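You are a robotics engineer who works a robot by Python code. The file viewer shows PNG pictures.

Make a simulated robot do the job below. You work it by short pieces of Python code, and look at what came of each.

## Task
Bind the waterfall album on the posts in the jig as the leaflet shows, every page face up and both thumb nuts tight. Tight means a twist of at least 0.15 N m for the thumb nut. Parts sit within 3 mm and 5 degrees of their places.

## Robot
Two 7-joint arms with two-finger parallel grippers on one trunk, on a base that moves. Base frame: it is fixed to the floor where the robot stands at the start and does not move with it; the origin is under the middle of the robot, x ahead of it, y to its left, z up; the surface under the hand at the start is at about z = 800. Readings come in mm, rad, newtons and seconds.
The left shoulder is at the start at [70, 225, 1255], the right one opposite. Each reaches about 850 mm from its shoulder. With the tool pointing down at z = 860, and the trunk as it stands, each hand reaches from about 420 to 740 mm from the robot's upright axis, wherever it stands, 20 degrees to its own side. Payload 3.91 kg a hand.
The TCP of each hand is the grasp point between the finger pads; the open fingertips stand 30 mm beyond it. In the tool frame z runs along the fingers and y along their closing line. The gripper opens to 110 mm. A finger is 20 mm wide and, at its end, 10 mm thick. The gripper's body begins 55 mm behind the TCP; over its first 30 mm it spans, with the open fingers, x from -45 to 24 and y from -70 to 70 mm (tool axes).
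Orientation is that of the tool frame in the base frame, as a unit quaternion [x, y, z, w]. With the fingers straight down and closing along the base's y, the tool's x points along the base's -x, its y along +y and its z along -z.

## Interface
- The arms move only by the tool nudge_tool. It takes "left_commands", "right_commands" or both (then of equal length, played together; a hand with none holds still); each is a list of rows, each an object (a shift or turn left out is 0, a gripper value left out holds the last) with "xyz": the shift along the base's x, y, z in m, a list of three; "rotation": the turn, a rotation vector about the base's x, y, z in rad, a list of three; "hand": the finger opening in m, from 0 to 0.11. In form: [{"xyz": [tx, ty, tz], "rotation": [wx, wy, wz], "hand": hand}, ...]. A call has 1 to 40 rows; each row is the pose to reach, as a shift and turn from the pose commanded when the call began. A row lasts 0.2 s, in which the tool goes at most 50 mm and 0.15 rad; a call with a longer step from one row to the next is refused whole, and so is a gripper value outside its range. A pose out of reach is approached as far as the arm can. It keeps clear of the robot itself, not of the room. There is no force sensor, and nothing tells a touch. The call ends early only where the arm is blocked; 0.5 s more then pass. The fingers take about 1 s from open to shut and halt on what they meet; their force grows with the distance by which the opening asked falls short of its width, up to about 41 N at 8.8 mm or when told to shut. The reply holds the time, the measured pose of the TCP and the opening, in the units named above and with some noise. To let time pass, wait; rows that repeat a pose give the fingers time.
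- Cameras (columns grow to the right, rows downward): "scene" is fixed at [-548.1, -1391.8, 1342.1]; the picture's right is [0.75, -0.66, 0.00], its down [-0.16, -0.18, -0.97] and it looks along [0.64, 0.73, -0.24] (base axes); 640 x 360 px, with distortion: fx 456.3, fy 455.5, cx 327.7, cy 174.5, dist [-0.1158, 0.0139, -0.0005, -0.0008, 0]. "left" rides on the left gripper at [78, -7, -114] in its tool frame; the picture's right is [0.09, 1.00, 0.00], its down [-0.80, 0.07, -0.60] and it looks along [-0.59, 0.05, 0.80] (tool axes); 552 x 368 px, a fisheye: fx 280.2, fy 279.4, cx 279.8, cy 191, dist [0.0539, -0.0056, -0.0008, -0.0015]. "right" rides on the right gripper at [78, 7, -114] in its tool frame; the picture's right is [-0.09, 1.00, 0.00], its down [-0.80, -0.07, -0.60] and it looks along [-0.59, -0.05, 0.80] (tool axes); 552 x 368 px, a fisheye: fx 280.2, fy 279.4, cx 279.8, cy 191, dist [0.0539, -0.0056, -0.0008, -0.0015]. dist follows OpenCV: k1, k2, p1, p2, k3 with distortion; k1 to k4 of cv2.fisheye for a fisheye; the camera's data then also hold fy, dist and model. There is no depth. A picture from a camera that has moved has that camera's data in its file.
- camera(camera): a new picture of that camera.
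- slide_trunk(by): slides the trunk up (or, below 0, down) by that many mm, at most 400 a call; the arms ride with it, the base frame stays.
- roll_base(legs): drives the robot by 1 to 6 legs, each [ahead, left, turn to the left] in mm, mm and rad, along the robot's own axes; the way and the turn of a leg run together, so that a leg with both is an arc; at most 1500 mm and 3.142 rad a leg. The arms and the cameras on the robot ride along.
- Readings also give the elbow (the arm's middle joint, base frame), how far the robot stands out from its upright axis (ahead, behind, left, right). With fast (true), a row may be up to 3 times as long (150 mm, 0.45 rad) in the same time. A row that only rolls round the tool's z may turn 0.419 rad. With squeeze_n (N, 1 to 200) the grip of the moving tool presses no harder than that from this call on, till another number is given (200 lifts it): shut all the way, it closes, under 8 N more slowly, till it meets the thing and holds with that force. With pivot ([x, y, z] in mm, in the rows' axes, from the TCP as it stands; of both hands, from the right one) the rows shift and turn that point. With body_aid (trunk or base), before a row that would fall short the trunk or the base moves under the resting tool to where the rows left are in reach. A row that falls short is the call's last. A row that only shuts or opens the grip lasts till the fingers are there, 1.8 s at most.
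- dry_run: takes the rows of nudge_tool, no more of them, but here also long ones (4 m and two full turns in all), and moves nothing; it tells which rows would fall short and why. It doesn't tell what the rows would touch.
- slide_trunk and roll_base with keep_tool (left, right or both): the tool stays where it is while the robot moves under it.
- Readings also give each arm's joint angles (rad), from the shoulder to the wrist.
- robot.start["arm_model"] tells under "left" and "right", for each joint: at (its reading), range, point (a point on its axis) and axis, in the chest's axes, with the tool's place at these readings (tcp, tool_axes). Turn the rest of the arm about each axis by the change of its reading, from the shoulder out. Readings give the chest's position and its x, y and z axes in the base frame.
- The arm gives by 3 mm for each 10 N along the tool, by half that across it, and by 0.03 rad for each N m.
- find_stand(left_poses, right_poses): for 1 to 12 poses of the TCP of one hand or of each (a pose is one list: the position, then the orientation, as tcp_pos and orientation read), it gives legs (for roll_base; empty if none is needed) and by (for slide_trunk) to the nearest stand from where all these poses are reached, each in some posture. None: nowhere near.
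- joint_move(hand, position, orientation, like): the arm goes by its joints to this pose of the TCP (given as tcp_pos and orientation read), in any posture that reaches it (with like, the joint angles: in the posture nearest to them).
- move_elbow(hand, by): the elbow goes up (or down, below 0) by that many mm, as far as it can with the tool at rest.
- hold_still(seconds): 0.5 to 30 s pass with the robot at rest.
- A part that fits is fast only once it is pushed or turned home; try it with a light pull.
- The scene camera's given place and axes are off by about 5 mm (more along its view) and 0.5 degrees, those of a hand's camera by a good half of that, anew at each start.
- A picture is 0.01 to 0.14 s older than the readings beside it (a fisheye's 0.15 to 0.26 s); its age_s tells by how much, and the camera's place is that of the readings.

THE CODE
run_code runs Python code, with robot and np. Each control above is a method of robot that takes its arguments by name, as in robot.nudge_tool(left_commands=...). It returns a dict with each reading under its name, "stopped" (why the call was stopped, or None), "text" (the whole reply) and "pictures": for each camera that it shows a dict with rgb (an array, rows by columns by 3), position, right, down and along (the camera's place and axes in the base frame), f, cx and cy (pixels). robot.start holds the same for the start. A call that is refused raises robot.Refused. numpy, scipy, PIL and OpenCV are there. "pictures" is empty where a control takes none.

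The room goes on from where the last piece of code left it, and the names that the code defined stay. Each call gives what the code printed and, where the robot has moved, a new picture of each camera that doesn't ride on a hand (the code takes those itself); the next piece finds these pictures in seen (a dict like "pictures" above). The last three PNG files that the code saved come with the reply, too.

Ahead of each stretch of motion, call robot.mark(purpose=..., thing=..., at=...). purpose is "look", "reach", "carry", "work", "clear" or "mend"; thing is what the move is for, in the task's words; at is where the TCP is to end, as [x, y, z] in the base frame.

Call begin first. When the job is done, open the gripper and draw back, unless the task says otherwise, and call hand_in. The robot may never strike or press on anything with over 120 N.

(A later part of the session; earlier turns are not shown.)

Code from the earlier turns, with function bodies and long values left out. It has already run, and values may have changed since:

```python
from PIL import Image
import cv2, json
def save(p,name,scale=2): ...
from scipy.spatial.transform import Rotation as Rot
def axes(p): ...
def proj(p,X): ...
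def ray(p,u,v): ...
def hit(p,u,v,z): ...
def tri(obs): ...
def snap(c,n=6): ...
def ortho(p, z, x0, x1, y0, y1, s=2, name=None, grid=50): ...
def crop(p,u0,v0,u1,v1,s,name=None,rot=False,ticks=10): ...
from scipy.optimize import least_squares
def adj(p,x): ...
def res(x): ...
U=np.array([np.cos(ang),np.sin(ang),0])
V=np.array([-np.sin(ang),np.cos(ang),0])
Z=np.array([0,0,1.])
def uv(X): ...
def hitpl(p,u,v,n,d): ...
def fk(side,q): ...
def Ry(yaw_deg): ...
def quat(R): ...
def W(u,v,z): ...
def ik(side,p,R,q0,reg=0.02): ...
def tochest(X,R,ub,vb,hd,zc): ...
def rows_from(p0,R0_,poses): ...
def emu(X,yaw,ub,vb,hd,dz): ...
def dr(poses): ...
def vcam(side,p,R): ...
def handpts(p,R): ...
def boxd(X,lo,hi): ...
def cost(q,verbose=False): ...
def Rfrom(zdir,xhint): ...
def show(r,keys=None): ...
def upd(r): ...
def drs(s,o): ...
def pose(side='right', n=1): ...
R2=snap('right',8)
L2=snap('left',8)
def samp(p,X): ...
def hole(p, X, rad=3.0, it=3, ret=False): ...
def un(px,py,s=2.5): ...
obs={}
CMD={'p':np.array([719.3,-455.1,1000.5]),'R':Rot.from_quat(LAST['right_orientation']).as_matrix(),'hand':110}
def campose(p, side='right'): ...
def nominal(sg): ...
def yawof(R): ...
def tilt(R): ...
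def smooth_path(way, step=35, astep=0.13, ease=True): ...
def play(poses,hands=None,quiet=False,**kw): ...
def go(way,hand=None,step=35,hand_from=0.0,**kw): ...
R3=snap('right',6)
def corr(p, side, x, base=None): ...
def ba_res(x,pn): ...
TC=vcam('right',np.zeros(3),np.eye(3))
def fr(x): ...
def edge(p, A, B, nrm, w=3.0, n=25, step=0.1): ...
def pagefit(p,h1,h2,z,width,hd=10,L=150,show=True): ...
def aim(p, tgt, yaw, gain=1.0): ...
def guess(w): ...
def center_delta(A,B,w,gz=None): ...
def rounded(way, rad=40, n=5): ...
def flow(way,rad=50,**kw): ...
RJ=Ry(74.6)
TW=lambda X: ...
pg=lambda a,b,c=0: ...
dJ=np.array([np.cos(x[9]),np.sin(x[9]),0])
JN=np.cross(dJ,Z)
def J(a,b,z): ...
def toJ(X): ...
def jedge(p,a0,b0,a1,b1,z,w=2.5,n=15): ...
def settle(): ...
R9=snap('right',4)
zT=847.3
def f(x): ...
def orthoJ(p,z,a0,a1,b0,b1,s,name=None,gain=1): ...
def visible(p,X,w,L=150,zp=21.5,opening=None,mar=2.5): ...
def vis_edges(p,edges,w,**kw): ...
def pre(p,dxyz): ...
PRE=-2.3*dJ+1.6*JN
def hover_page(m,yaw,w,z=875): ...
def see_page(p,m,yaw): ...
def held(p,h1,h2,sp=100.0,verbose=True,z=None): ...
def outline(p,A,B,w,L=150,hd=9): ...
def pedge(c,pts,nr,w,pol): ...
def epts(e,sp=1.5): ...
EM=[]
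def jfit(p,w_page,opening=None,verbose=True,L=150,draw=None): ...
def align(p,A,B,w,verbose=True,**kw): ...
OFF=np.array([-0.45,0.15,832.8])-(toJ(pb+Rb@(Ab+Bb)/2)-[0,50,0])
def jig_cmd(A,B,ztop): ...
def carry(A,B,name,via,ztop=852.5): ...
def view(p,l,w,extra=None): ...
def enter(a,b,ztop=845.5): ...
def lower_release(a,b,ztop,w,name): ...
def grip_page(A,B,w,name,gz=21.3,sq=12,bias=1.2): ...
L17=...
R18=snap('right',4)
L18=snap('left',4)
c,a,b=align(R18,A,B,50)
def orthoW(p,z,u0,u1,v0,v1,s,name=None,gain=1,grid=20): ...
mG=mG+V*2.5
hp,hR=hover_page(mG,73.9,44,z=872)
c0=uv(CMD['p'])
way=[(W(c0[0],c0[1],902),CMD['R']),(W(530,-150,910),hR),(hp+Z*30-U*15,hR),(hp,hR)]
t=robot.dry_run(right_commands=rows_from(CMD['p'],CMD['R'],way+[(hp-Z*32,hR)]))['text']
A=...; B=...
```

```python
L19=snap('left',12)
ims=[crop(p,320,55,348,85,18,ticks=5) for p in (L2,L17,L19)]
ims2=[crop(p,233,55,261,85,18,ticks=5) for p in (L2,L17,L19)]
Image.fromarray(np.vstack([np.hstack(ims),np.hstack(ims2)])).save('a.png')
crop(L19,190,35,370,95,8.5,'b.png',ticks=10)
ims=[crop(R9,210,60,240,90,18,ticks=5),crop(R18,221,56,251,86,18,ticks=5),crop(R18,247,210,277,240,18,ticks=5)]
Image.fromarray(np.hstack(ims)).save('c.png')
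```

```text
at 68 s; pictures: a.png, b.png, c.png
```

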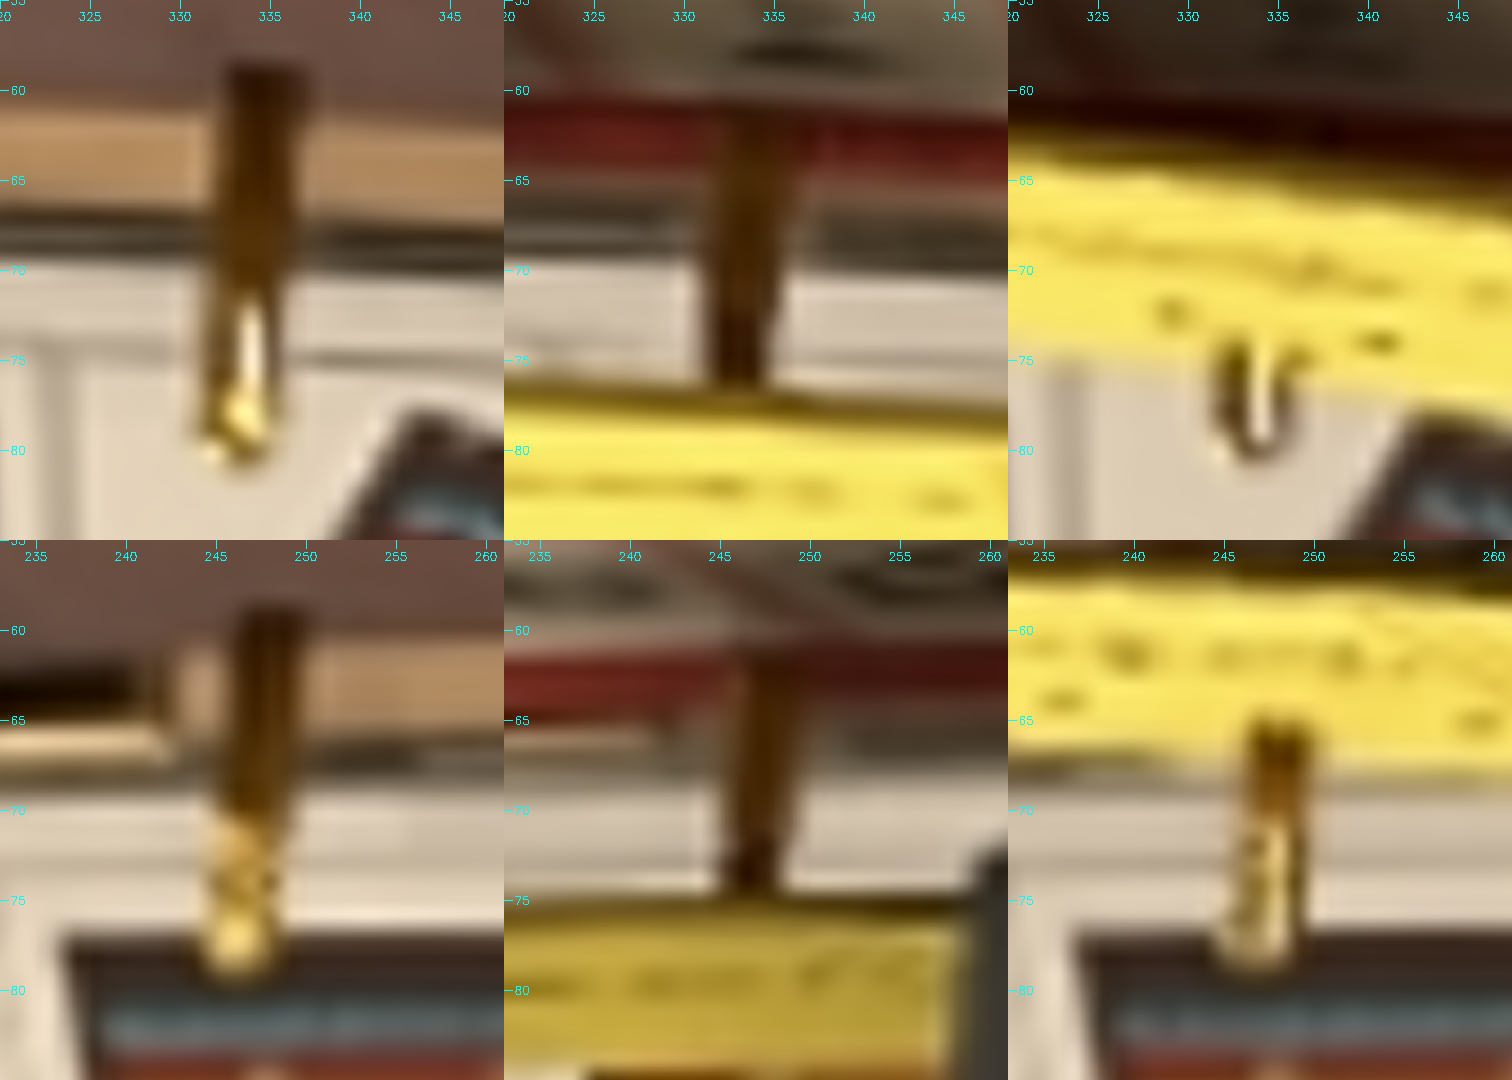

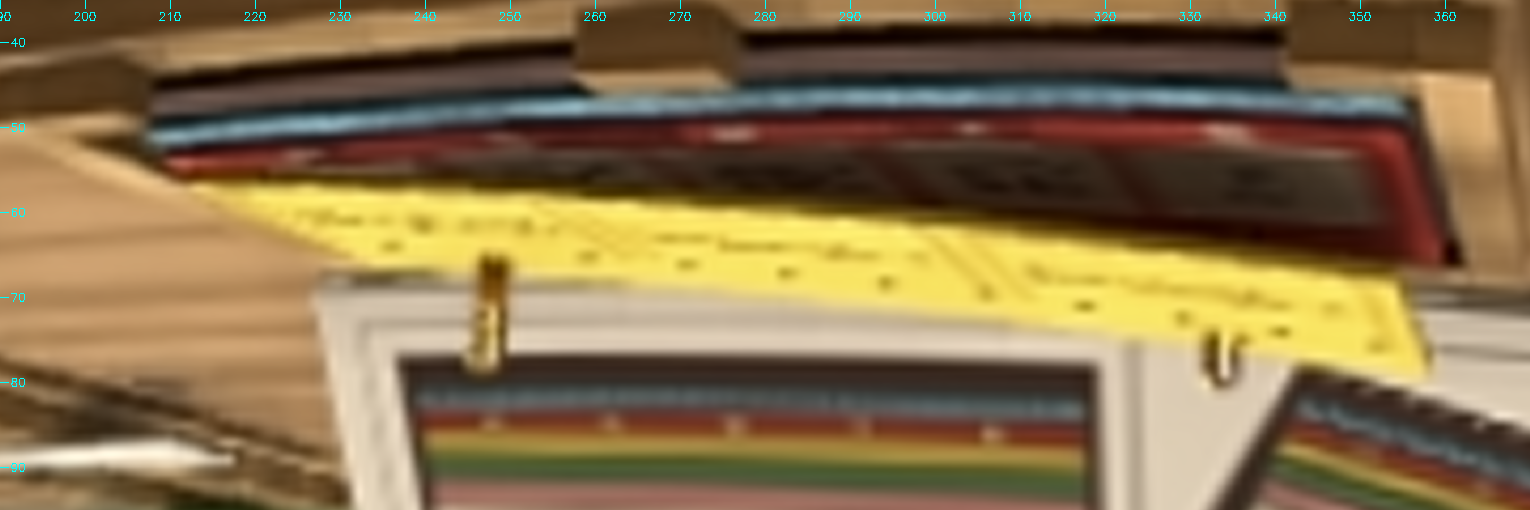

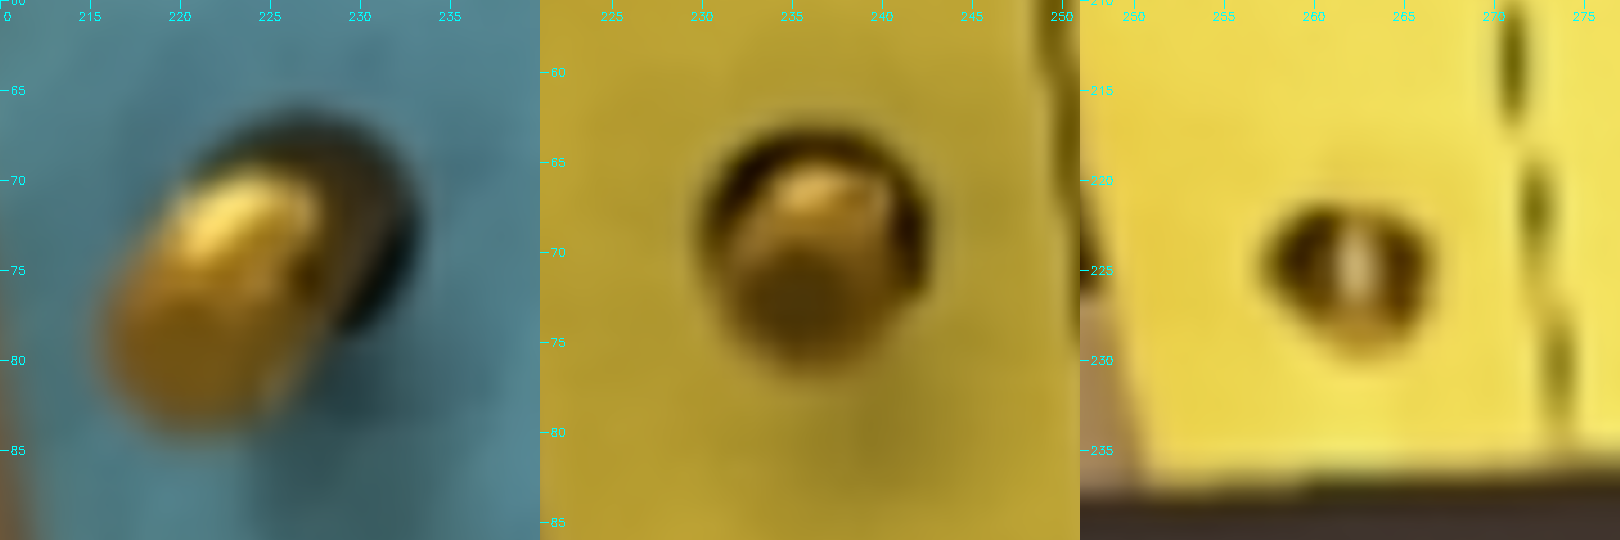

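```python
gp=J(-16-OFF[0],66-OFF[1],874); c0=uv(CMD['p'])
robot.mark(purpose='mend',thing='yellow page caught on the left post',at=gp.tolist())
flow([(W(c0[0]-15,c0[1],902),CMD['R']),(W(530,-150,910),RJ),(gp+Z*28,RJ),(gp,RJ)],rad=35,step=42); settle()
R20=snap('right',10); L20=snap('left',6)
crop(R20,150,0,390,245,4.5,'a.png',ticks=20); crop(L20,180,25,380,105,7,'b.png',rot=True)
```

```text
t 73.0 tcp uv [486.92  98.13 875.6 ] err [ 0.25 -2.32  1.6 ] yaw 74.56 tilt [-0.  3.] open 61.3 q [ 1.4   0.13 -1.98  1.88 -1.2  -0.29  2.  ] chest 1299.0
at 74 s; pictures: scene, a.png, b.png
```

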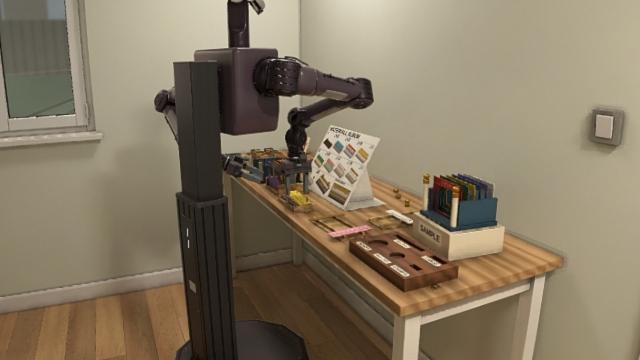

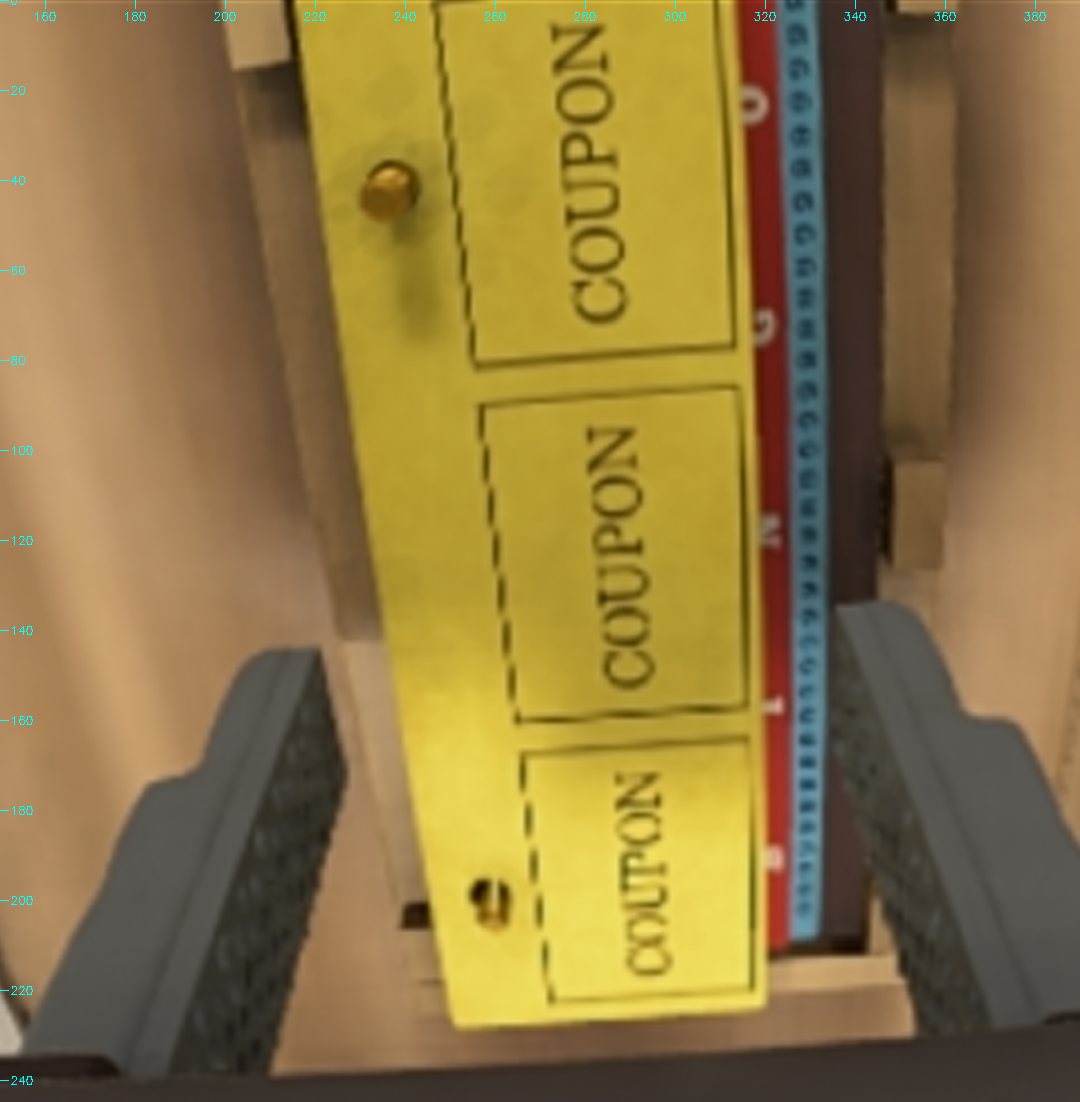

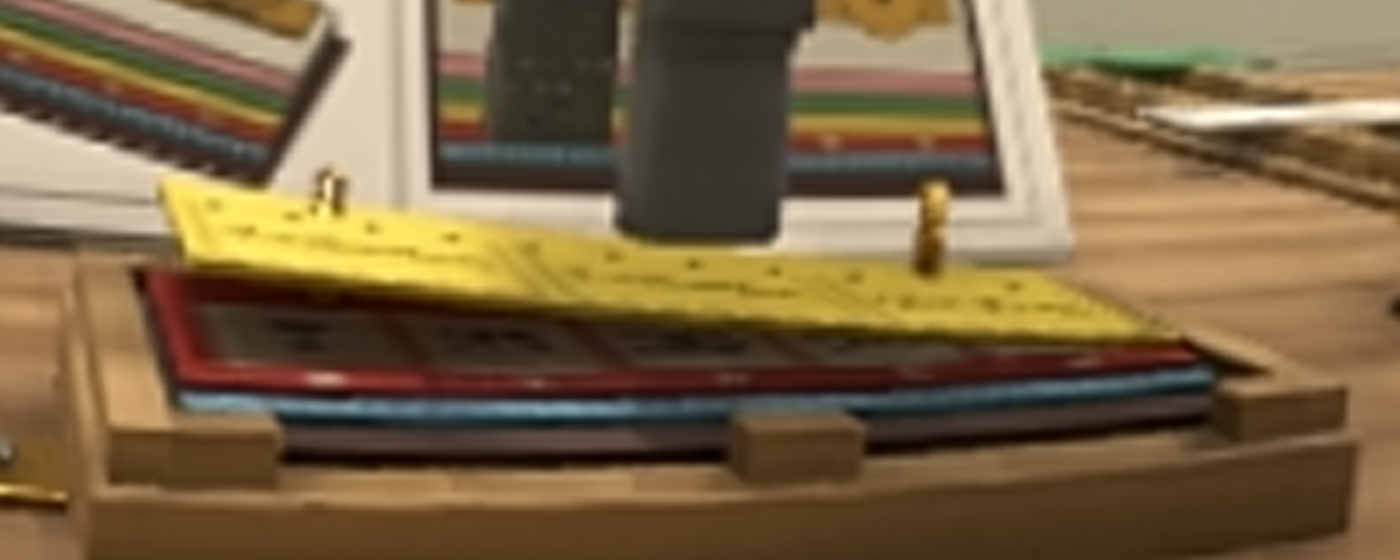

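```python
a_=crop(R20,222,28,252,58,24,ticks=5); b_=crop(R20,244,186,274,216,24,ticks=5); Image.fromarray(np.hstack([a_,b_])).save('a.png')
def f(x):
    c=adj(pre(R20,PRE),x); r=[proj(c,J(0,0,zT))-(234.8,44.2),proj(c,J(0,100,zT))-(259.8,204.3)]
    return np.r_[np.concatenate(r)/0.3,(x[:2]-[-0.0025,-0.001])/0.001,x[2]/0.005,x[3:]/2]
s=least_squares(f,np.zeros(6),x_scale=[.001]*3+[1]*3); print(s.x[:3]*1000,s.x[3:],s.fun); C20=adj(pre(R20,PRE),s.x)
for e in EM:
    pts,nr=epts(e); v=np.array([visible(C20,X,0,opening=61) for X in pts])
    if v.sum()>2: g,G=pedge(C20,pts[v],nr,1.5,e[5]); print(np.round(e,1),np.median(g).round(2),np.median(G).round(1))
# yellow's edges on its sloping plane
zy=lambda b_: 831.6+b_*0.091
for a0,nm in ((9,'spine'),(-41,'fore')):
    out=[]
    for b0 in (0,25,50,75,100,118):
        pts=np.array([J(a0,b0+k,zy(b0+k)) for k in np.linspace(-4,4,7)]); g,G=pedge(C20,pts,JN,1.3,-1 if nm=='spine' else 1); out.append(np.median(g).round(2))
    print(nm,out)
pts=np.array([J(k,124.4,zy(124.4)) for k in np.linspace(-36,5,15)]); g,G=pedge(C20,pts,dJ,2,0); print('end',np.median(g))
print('tcp in jig',toJ(campose(C20)[0]),toJ(CMD['p']))
```

```text
[-2.44 -1.01  0.17] [-0.27  0.7   1.03] [ 0.01 -0.03  0.01  0.09  0.06 -0.01  0.03 -0.13  0.35  0.52]
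[ 19.  -33.   19.  -18.  828.1   0. ] -0.05 10.0
[-61.5 -16.1 -65.5 -16.1 828.1  -1. ] -0.4 6.6
[ 17.5 -16.3  13.  -16.3 828.1  -1. ] -0.35 7.8
[ 11.4 -26.   11.4 -18.  828.1   1. ] 0.2 10.4
[-59.   -8.  -59.   36.  824.2  -1. ] -0.1 4.2
[ 12.  118.   12.  126.  828.1   1. ] -0.4 0.5
spine [np.float64(0.9), np.float64(0.9), np.float64(1.0), np.float64(1.0), np.float64(1.0), np.float64(1.0)]
fore [np.float64(0.2), np.float64(0.5), np.float64(0.8), np.float64(0.5), np.float64(0.6), np.float64(0.8)]
end 1.300000000000003
tcp in jig [-16.17  63.17 875.15] [-16.15  66.81 874.  ]
at 74 s; pictures: a.png
```

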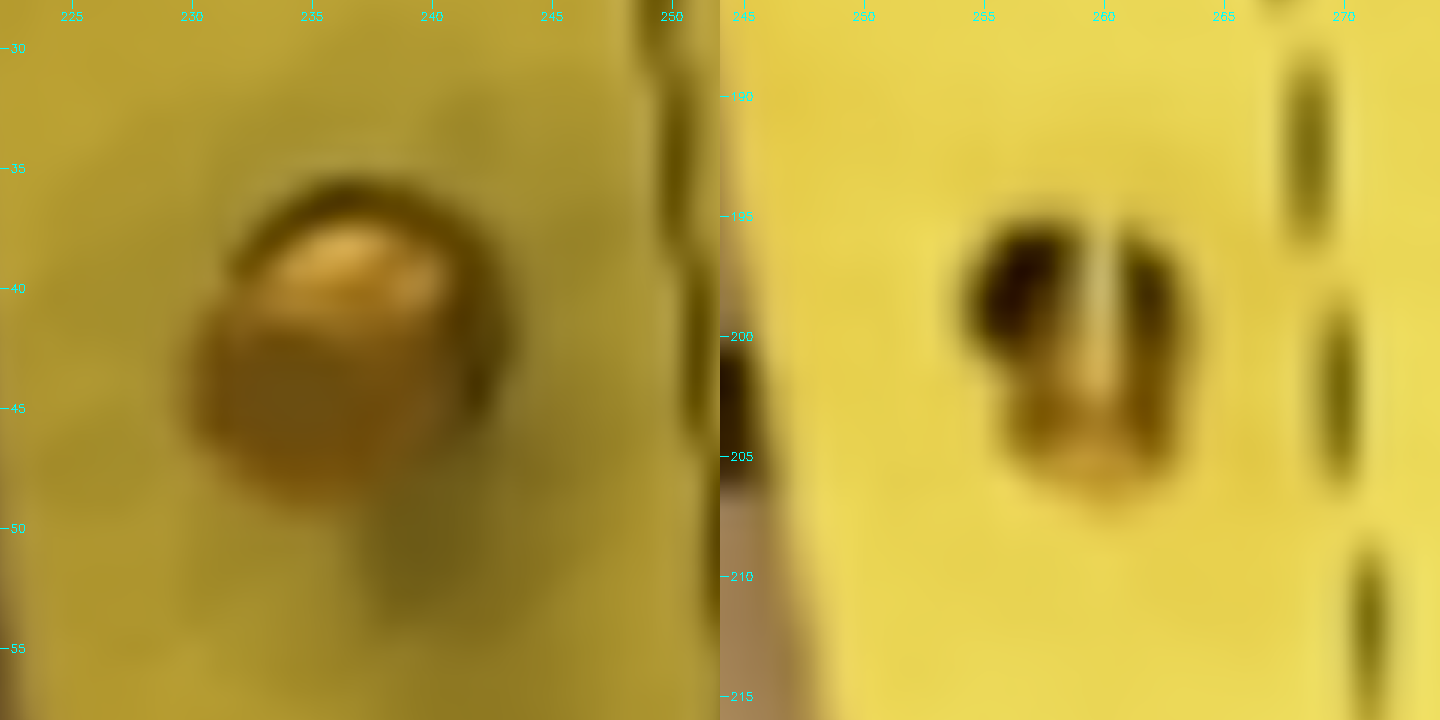

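```python
gp=CMD['p']-Z*17.5
robot.mark(purpose='mend',thing='yellow page caught on the left post',at=gp.tolist())
go([(gp,CMD['R'])],step=8); settle()
R21=snap('right',6); crop(R21,150,0,390,245,4.5,'a.png',ticks=20)
a_=crop(R21,218,32,248,62,24,ticks=5); b_=crop(R21,243,205,273,235,24,ticks=5); Image.fromarray(np.hstack([a_,b_])).save('b.png')
c=jfit(R21,0,opening=61); print(toJ(campose(c)[0]),yawof(campose(c)[1]),proj(c,J(0,0,zT)),proj(c,J(0,100,zT)))
```

```text
t 74.5 tcp uv [486.42 101.1  858.5 ] err [-0.26  0.65  2.  ] yaw 74.56 tilt [-2.  4.] open 61.3 q [ 1.37  0.11 -2.    1.83 -1.17 -0.31  1.96] chest 1299.0
jfit n 33 rms 0.109 adj [-2.38 -0.94  1.02] [-0.95  1.46  0.25]
[-15.53  65.87 857.59] 74.59561940763001 [229.64  42.87] [258.6 219.3]
at 75 s; pictures: scene, a.png, b.png
```

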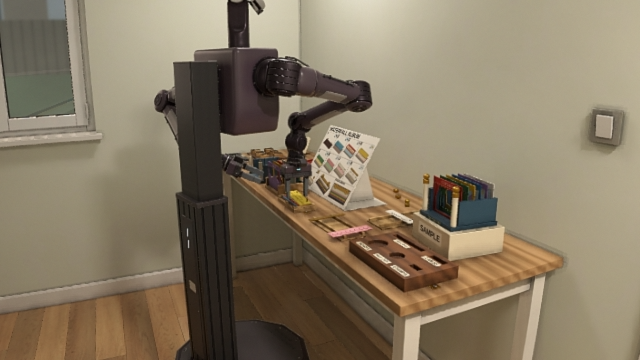

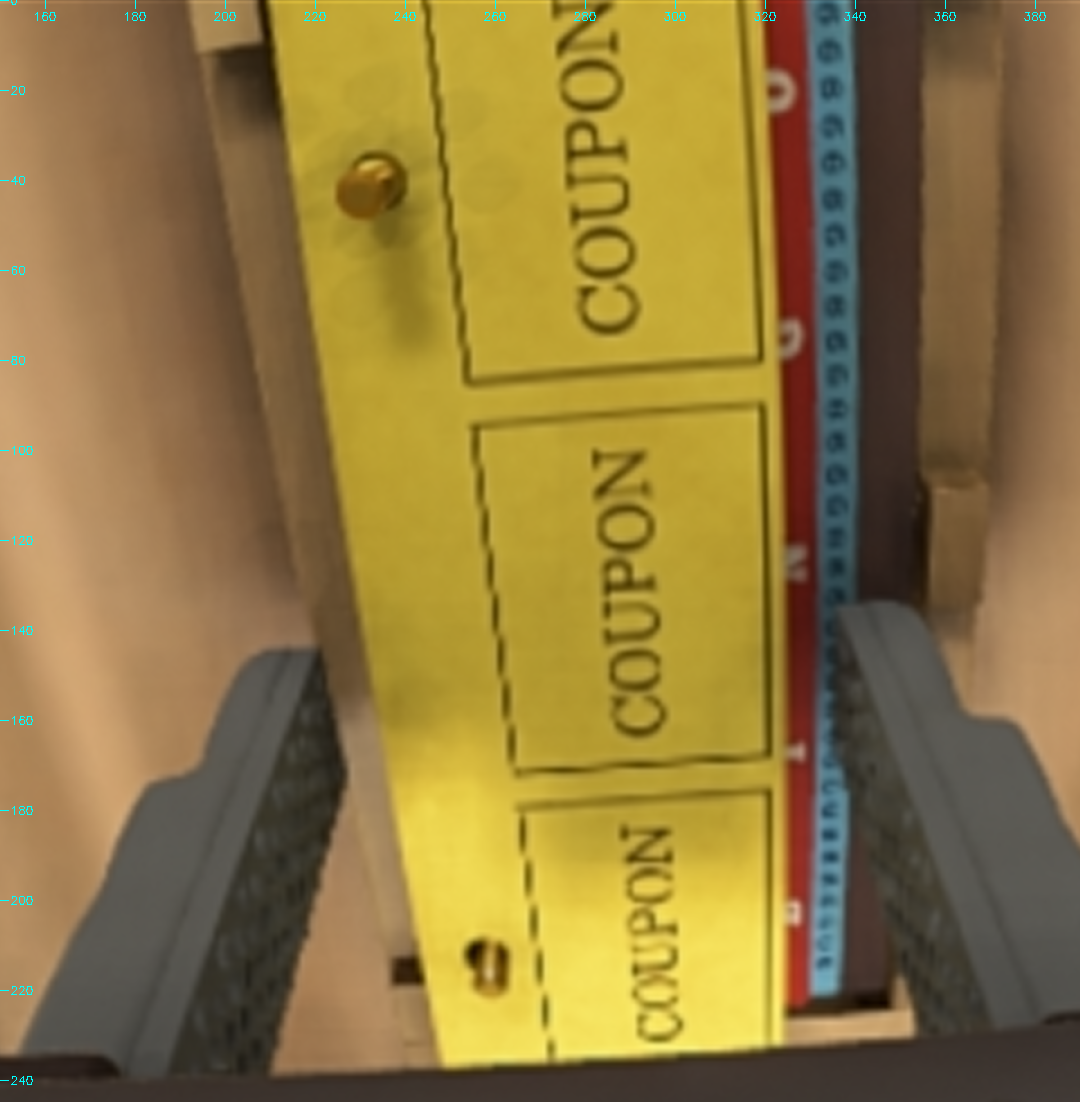

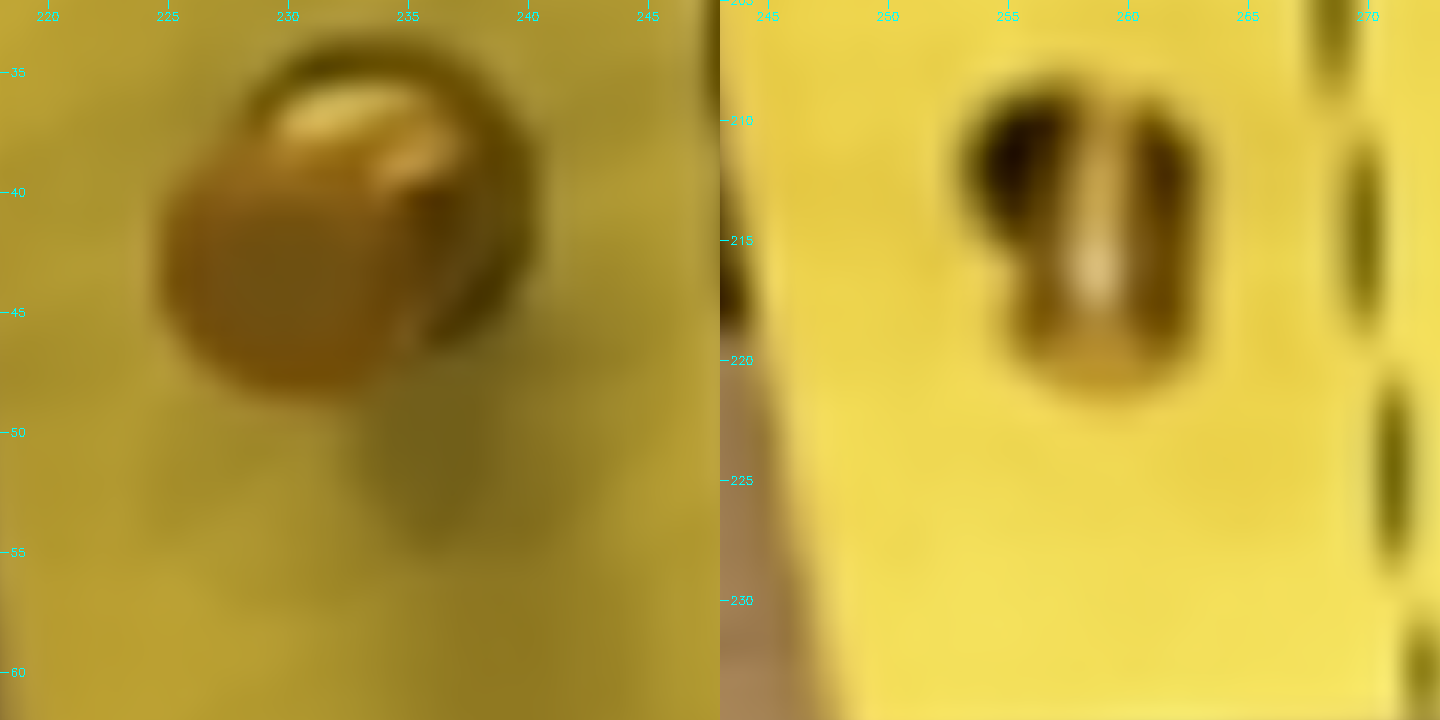

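```python
gp=CMD['p']-JN*0.7
play([(gp,CMD['R'])]*2,hands=[None,47],squeeze_n=6); settle()
R22=snap('right',6); L22=snap('left',4); crop(R22,150,0,390,245,3.5,'a.png',ticks=20); crop(L22,180,25,380,105,7,'c.png',rot=True)
a_=crop(R22,218,32,248,62,24,ticks=5); b_=crop(R22,243,200,273,230,24,ticks=5); Image.fromarray(np.hstack([a_,b_])).save('b.png')
c=jfit(R22,0,opening=50); print(toJ(campose(c)[0]),yawof(campose(c)[1]),proj(c,J(0,0,zT)),proj(c,J(0,100,zT)))
```

```text
t 76.5 tcp uv [485.65 101.62 859.1 ] err [-0.32  1.17  2.6 ] yaw 74.56 tilt [-4.  1.] open 47.3 q [ 1.37  0.11 -2.    1.83 -1.18 -0.3   1.97] chest 1299.0
jfit n 38 rms 0.11 adj [-2.43 -0.88  0.29] [-1.86  0.68  0.7 ]
[-16.97  66.43 859.08] 74.5344471576152 [226.63  41.77] [256.27 217.4 ]
at 77 s; pictures: scene, a.png, c.png, b.png
```

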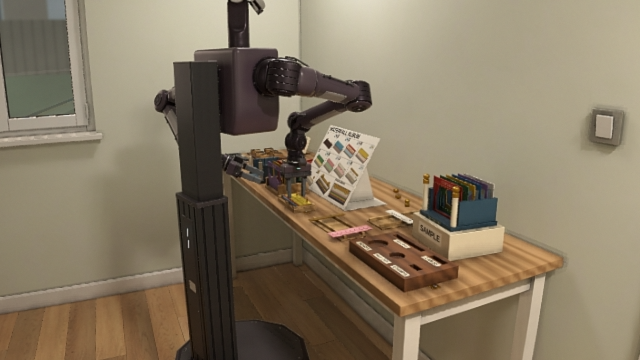

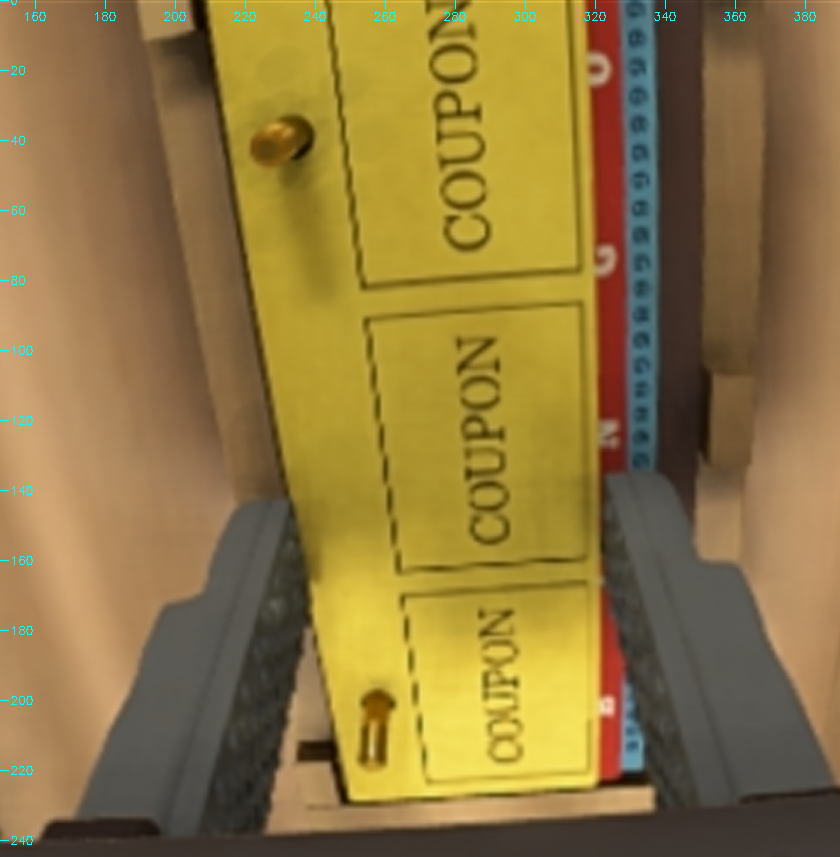

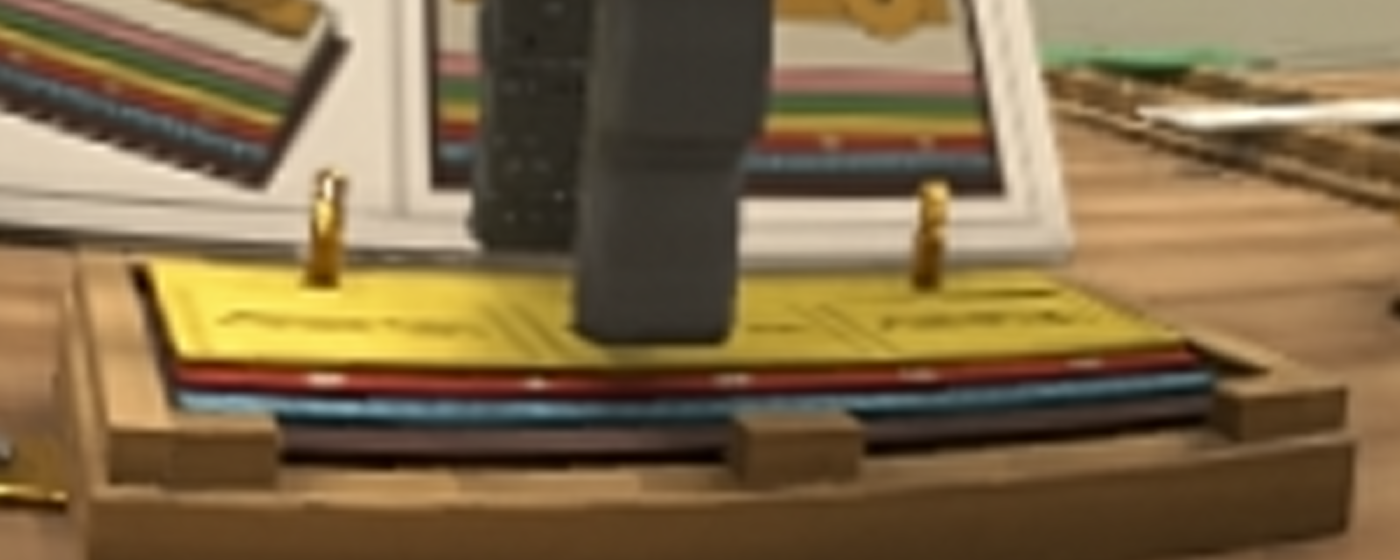

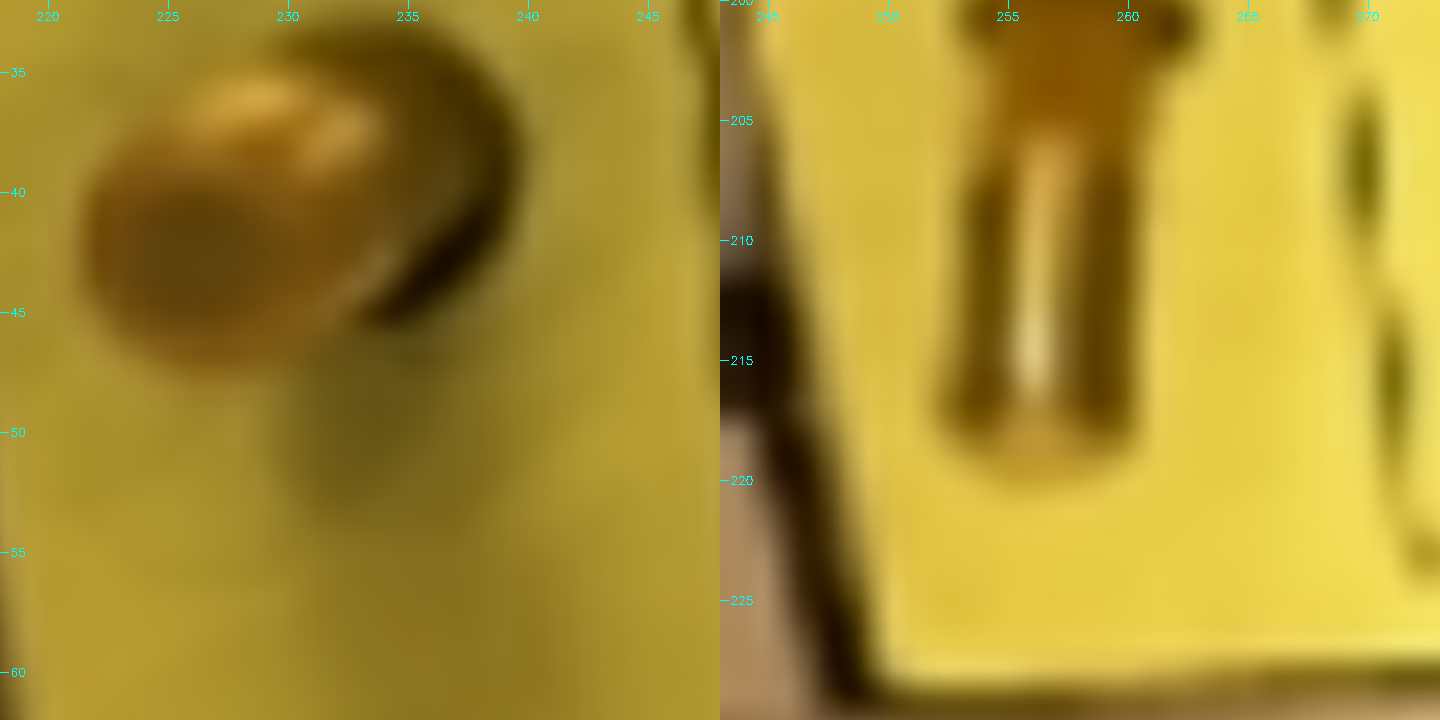

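```python
for z_ in (829,830,831): print(z_,toJ(hit(c,233.3,39.2,z_)),toJ(hit(c,258,200.5,z_)))
hp,hR=hover_page(mG+U*1.0-V*0.5,73.9,44,z=868)
c0=uv(CMD['p']); way=[(W(c0[0],c0[1],902),CMD['R']),(W(530,-150,910),hR),(hp+Z*32-U*15,hR),(hp,hR)]
robot.mark(purpose='reach',thing='green page',at=[hp[0],hp[1],843])
r=flow(way,rad=35,hand=59,hand_from=0.3,step=42,squeeze_n=12); settle()
R23=snap('right',4); A,B=see_page(R23,mG,73.9)
R24,A,B=grip_page(A,B,44,'green page',bias=0.5)
crop(R24,120,0,440,260,3,'a.png',ticks=20)
```

```text
829 [ -0.05   0.77 829.  ] [  0.22 101.38 829.  ]
830 [ -0.21   0.69 830.  ] [  0.05 100.6  830.  ]
831 [ -0.38   0.61 831.  ] [ -0.11  99.83 831.  ]
t 82.5 tcp uv [ 903.36 -246.35  869.1 ] err [-3.21 -0.86  1.1 ] yaw 73.99 tilt [-4.  1.] open 59.2 q [ 1.4   0.47 -2.25  0.47 -1.01  0.57  0.51] chest 1301.1
holes in tool [ 51.08 -14.37  46.04] [-48.92 -14.42  46.04] px [245.72  60.98] [265.77 201.17] dia 5.9 5.52 skew deg 0.03
holes in tool [ 51.15 -13.27  20.61] [-48.85 -13.4   20.61] px [242.1  70.1] [265.79 224.93] dia 5.83 5.72 skew deg 0.07
left to go [ 0.22 -0.35  0.69]
t 87.2 tcp uv [ 905.12 -247.11  843.1 ] err [-2.72 -1.33  0.34] yaw 74.06 tilt [-1. -2.] open 43.3 q [ 1.31  0.39 -2.33  0.32 -0.93  0.67  0.54] chest 1301.1
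holes in tool [ 50.66 -12.8   20.6 ] [-49.34 -13.18  20.6 ] px [243.22  70.99] [266.21 225.46] dia 5.9 5.58 skew deg 0.22
at 87 s; pictures: scene, a.png
```

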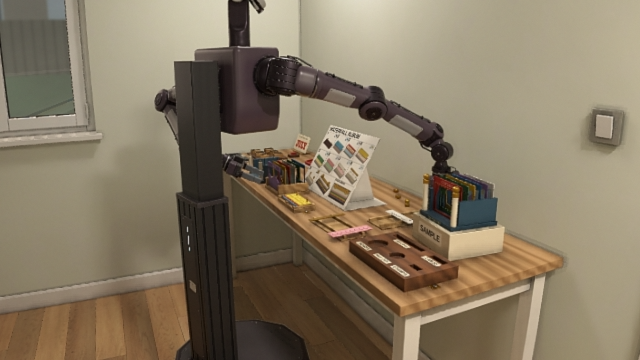

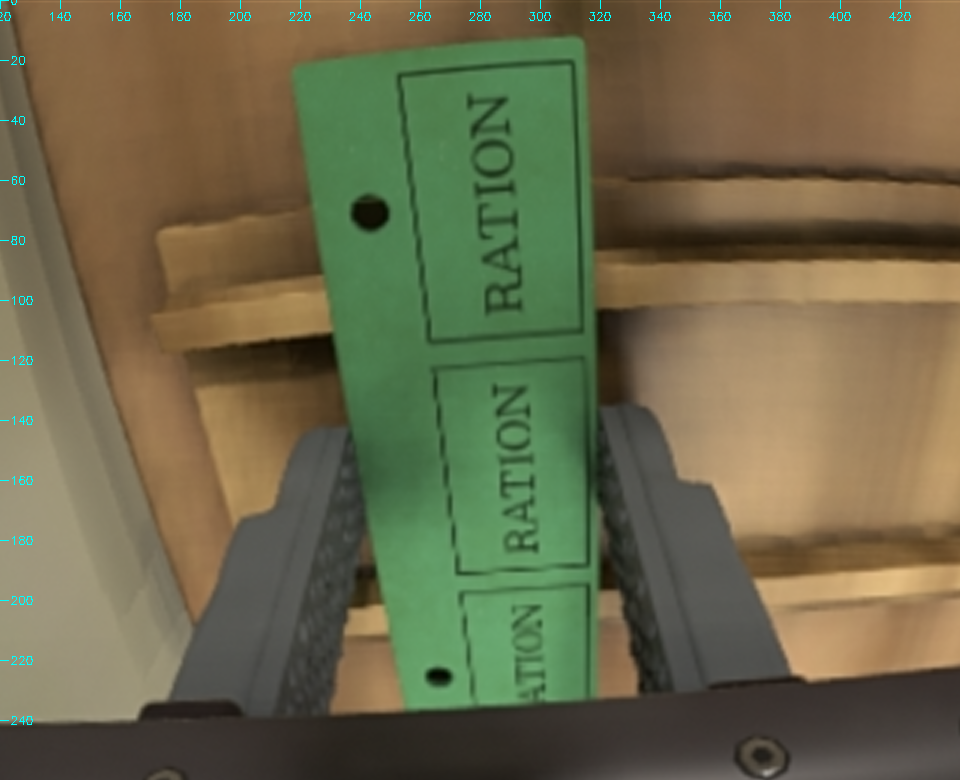

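```python
def carry(A,B,name,via,ztop=852.0,lift=None):
    gp,gR=jig_cmd(A,B,ztop); c0=uv(CMD['p'])
    robot.mark(purpose='carry',thing=name,at=(gp-Z*16).tolist())
    flow([(W(c0[0],c0[1],900),CMD['R'])]+via+[(gp+Z*28,gR),(gp,gR)],rad=35,step=42); settle()
def view(p,l,w=None,gain=1.6):
    a_=crop(p,150,0,390,245,3.2,ticks=20); q=dict(p); q['rgb']=np.clip(p['rgb']*gain,0,255); col=[]
    for H in (A,B):
        h=proj(TC,H); im=crop(q,int(h[0])-12,int(h[1])-12,int(h[0])+12,int(h[1])+12,16,ticks=5)
        cv2.drawMarker(im,(int((h[0]-int(h[0])+12)*16),int((h[1]-int(h[1])+12)*16)),(255,255,255),cv2.MARKER_CROSS,10,1); col.append(im)
    b_=np.vstack(col); b2=np.zeros((a_.shape[0],b_.shape[1],3),np.uint8); b2[:b_.shape[0]]=b_
    Image.fromarray(np.hstack([a_,b2])).save('a.png'); crop(l,180,25,380,105,7,'b.png',rot=True)
carry(A,B,'green page',[(W(530,-150,910),RJ)])
R25=snap('right',6); L25=snap('left',4); A,B=held(R25,proj(TC,A),proj(TC,B),z=A[2]); c,a,b=align(R25,A,B,44); view(R25,L25)
```

```text
t 92.6 tcp uv [488.48  86.84 874.9 ] err [-1.17  1.76  3.16] yaw 74.47 tilt [-1.  6.] open 43.3 q [ 1.41  0.16 -2.    1.9  -1.18 -0.3   1.98] chest 1303.8
holes in tool [ 50.87 -12.73  20.03] [-49.12 -13.26  20.03] px [243.17  70.79] [266.03 225.82] dia 5.96 5.83 skew deg 0.3
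jfit n 80 rms 0.128 adj [-2.36 -1.09  1.9 ] [1.11 0.65 1.03]
holes in jig frame [ -0.64   0.94 854.13] [ -0.35   0.94 853.93]
at 93 s; pictures: scene, a.png, b.png
```

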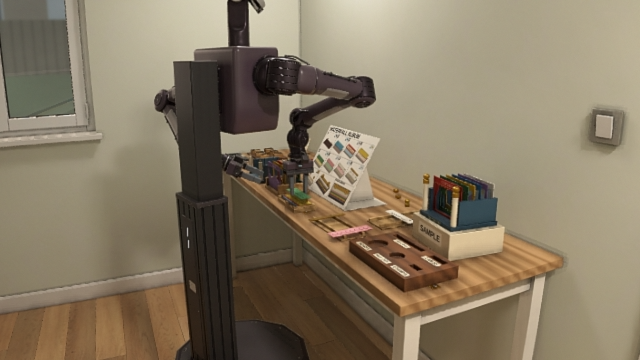

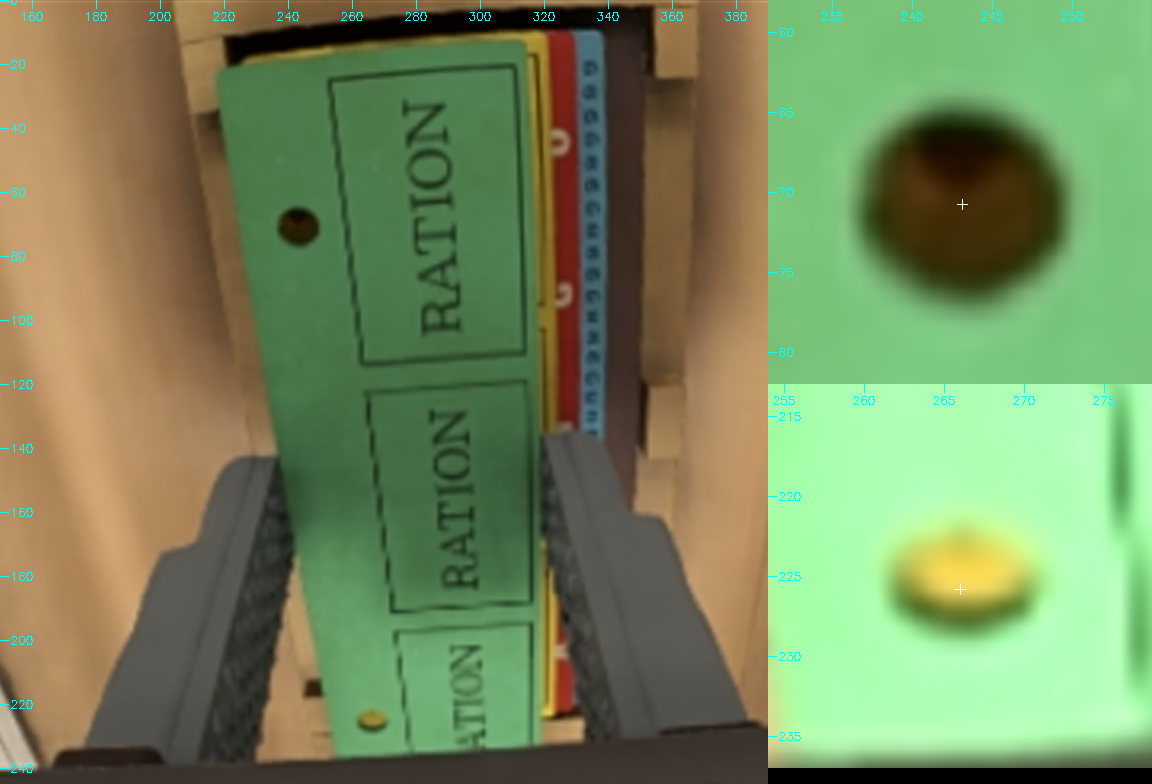

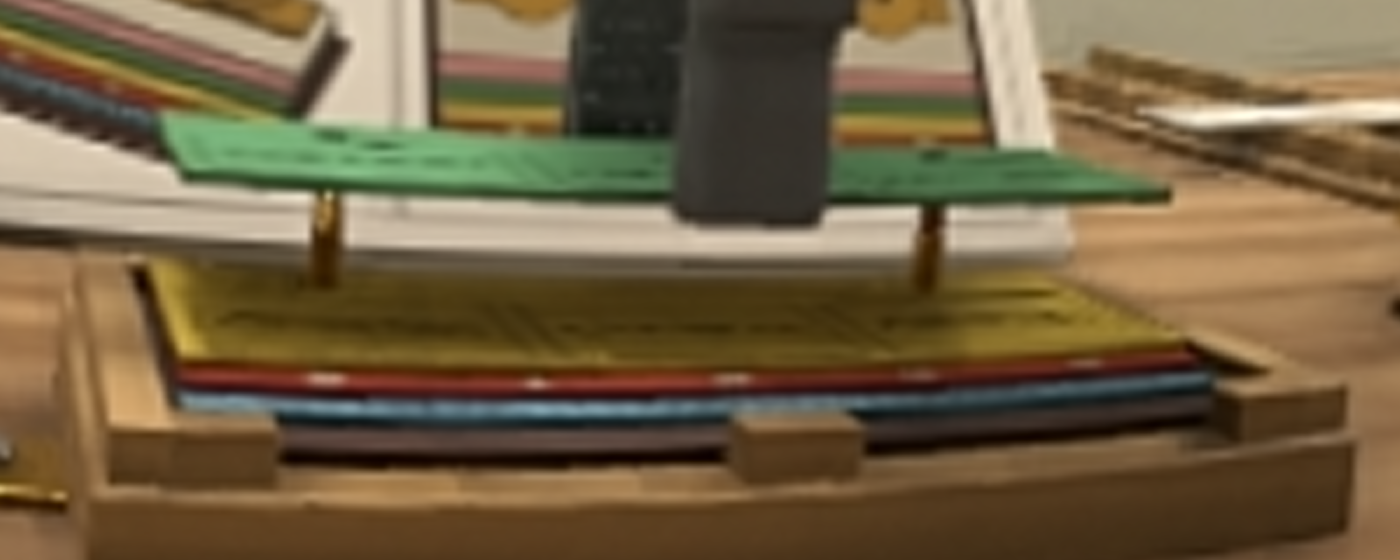

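```python
def enter(a,b,ztop=844.5,gain=0.8):
    m=(a+b)/2; g0=CMD['p']-gain*(m[0]*JN+m[1]*dJ); dz=m[2]-ztop
    dy=(b[0]-a[0])/100
    gR=Rot.from_euler('z',0.7*dy if abs(dy)>0.004 else 0).as_matrix()@CMD['R']
    play([(g0-Z*d_,gR) for d_ in (0.15*dz,0.35*dz,0.65*dz,dz)]); settle()
enter(a,b)
R26=snap('right',6); L26=snap('left',4); c,a,b=align(R26,A,B,44); view(R26,L26,gain=1.2); print(proj(c,J(0,0,zT)),proj(c,J(0,100,zT)))
```

```text
t 94.2 tcp uv [490.17  85.23 865.3 ] err [0.13 0.9  3.09] yaw 74.47 tilt [-1.  6.] open 43.3 q [ 1.39  0.16 -2.02  1.88 -1.16 -0.31  1.96] chest 1303.8
jfit n 97 rms 0.144 adj [-2.23 -1.05  3.33] [0.45 1.62 1.31]
holes in jig frame [  0.76  -0.33 844.22] [  0.8   -0.33 843.94]
[244.1   72.67] [267.12 229.65]
at 95 s; pictures: scene, a.png, b.png
```

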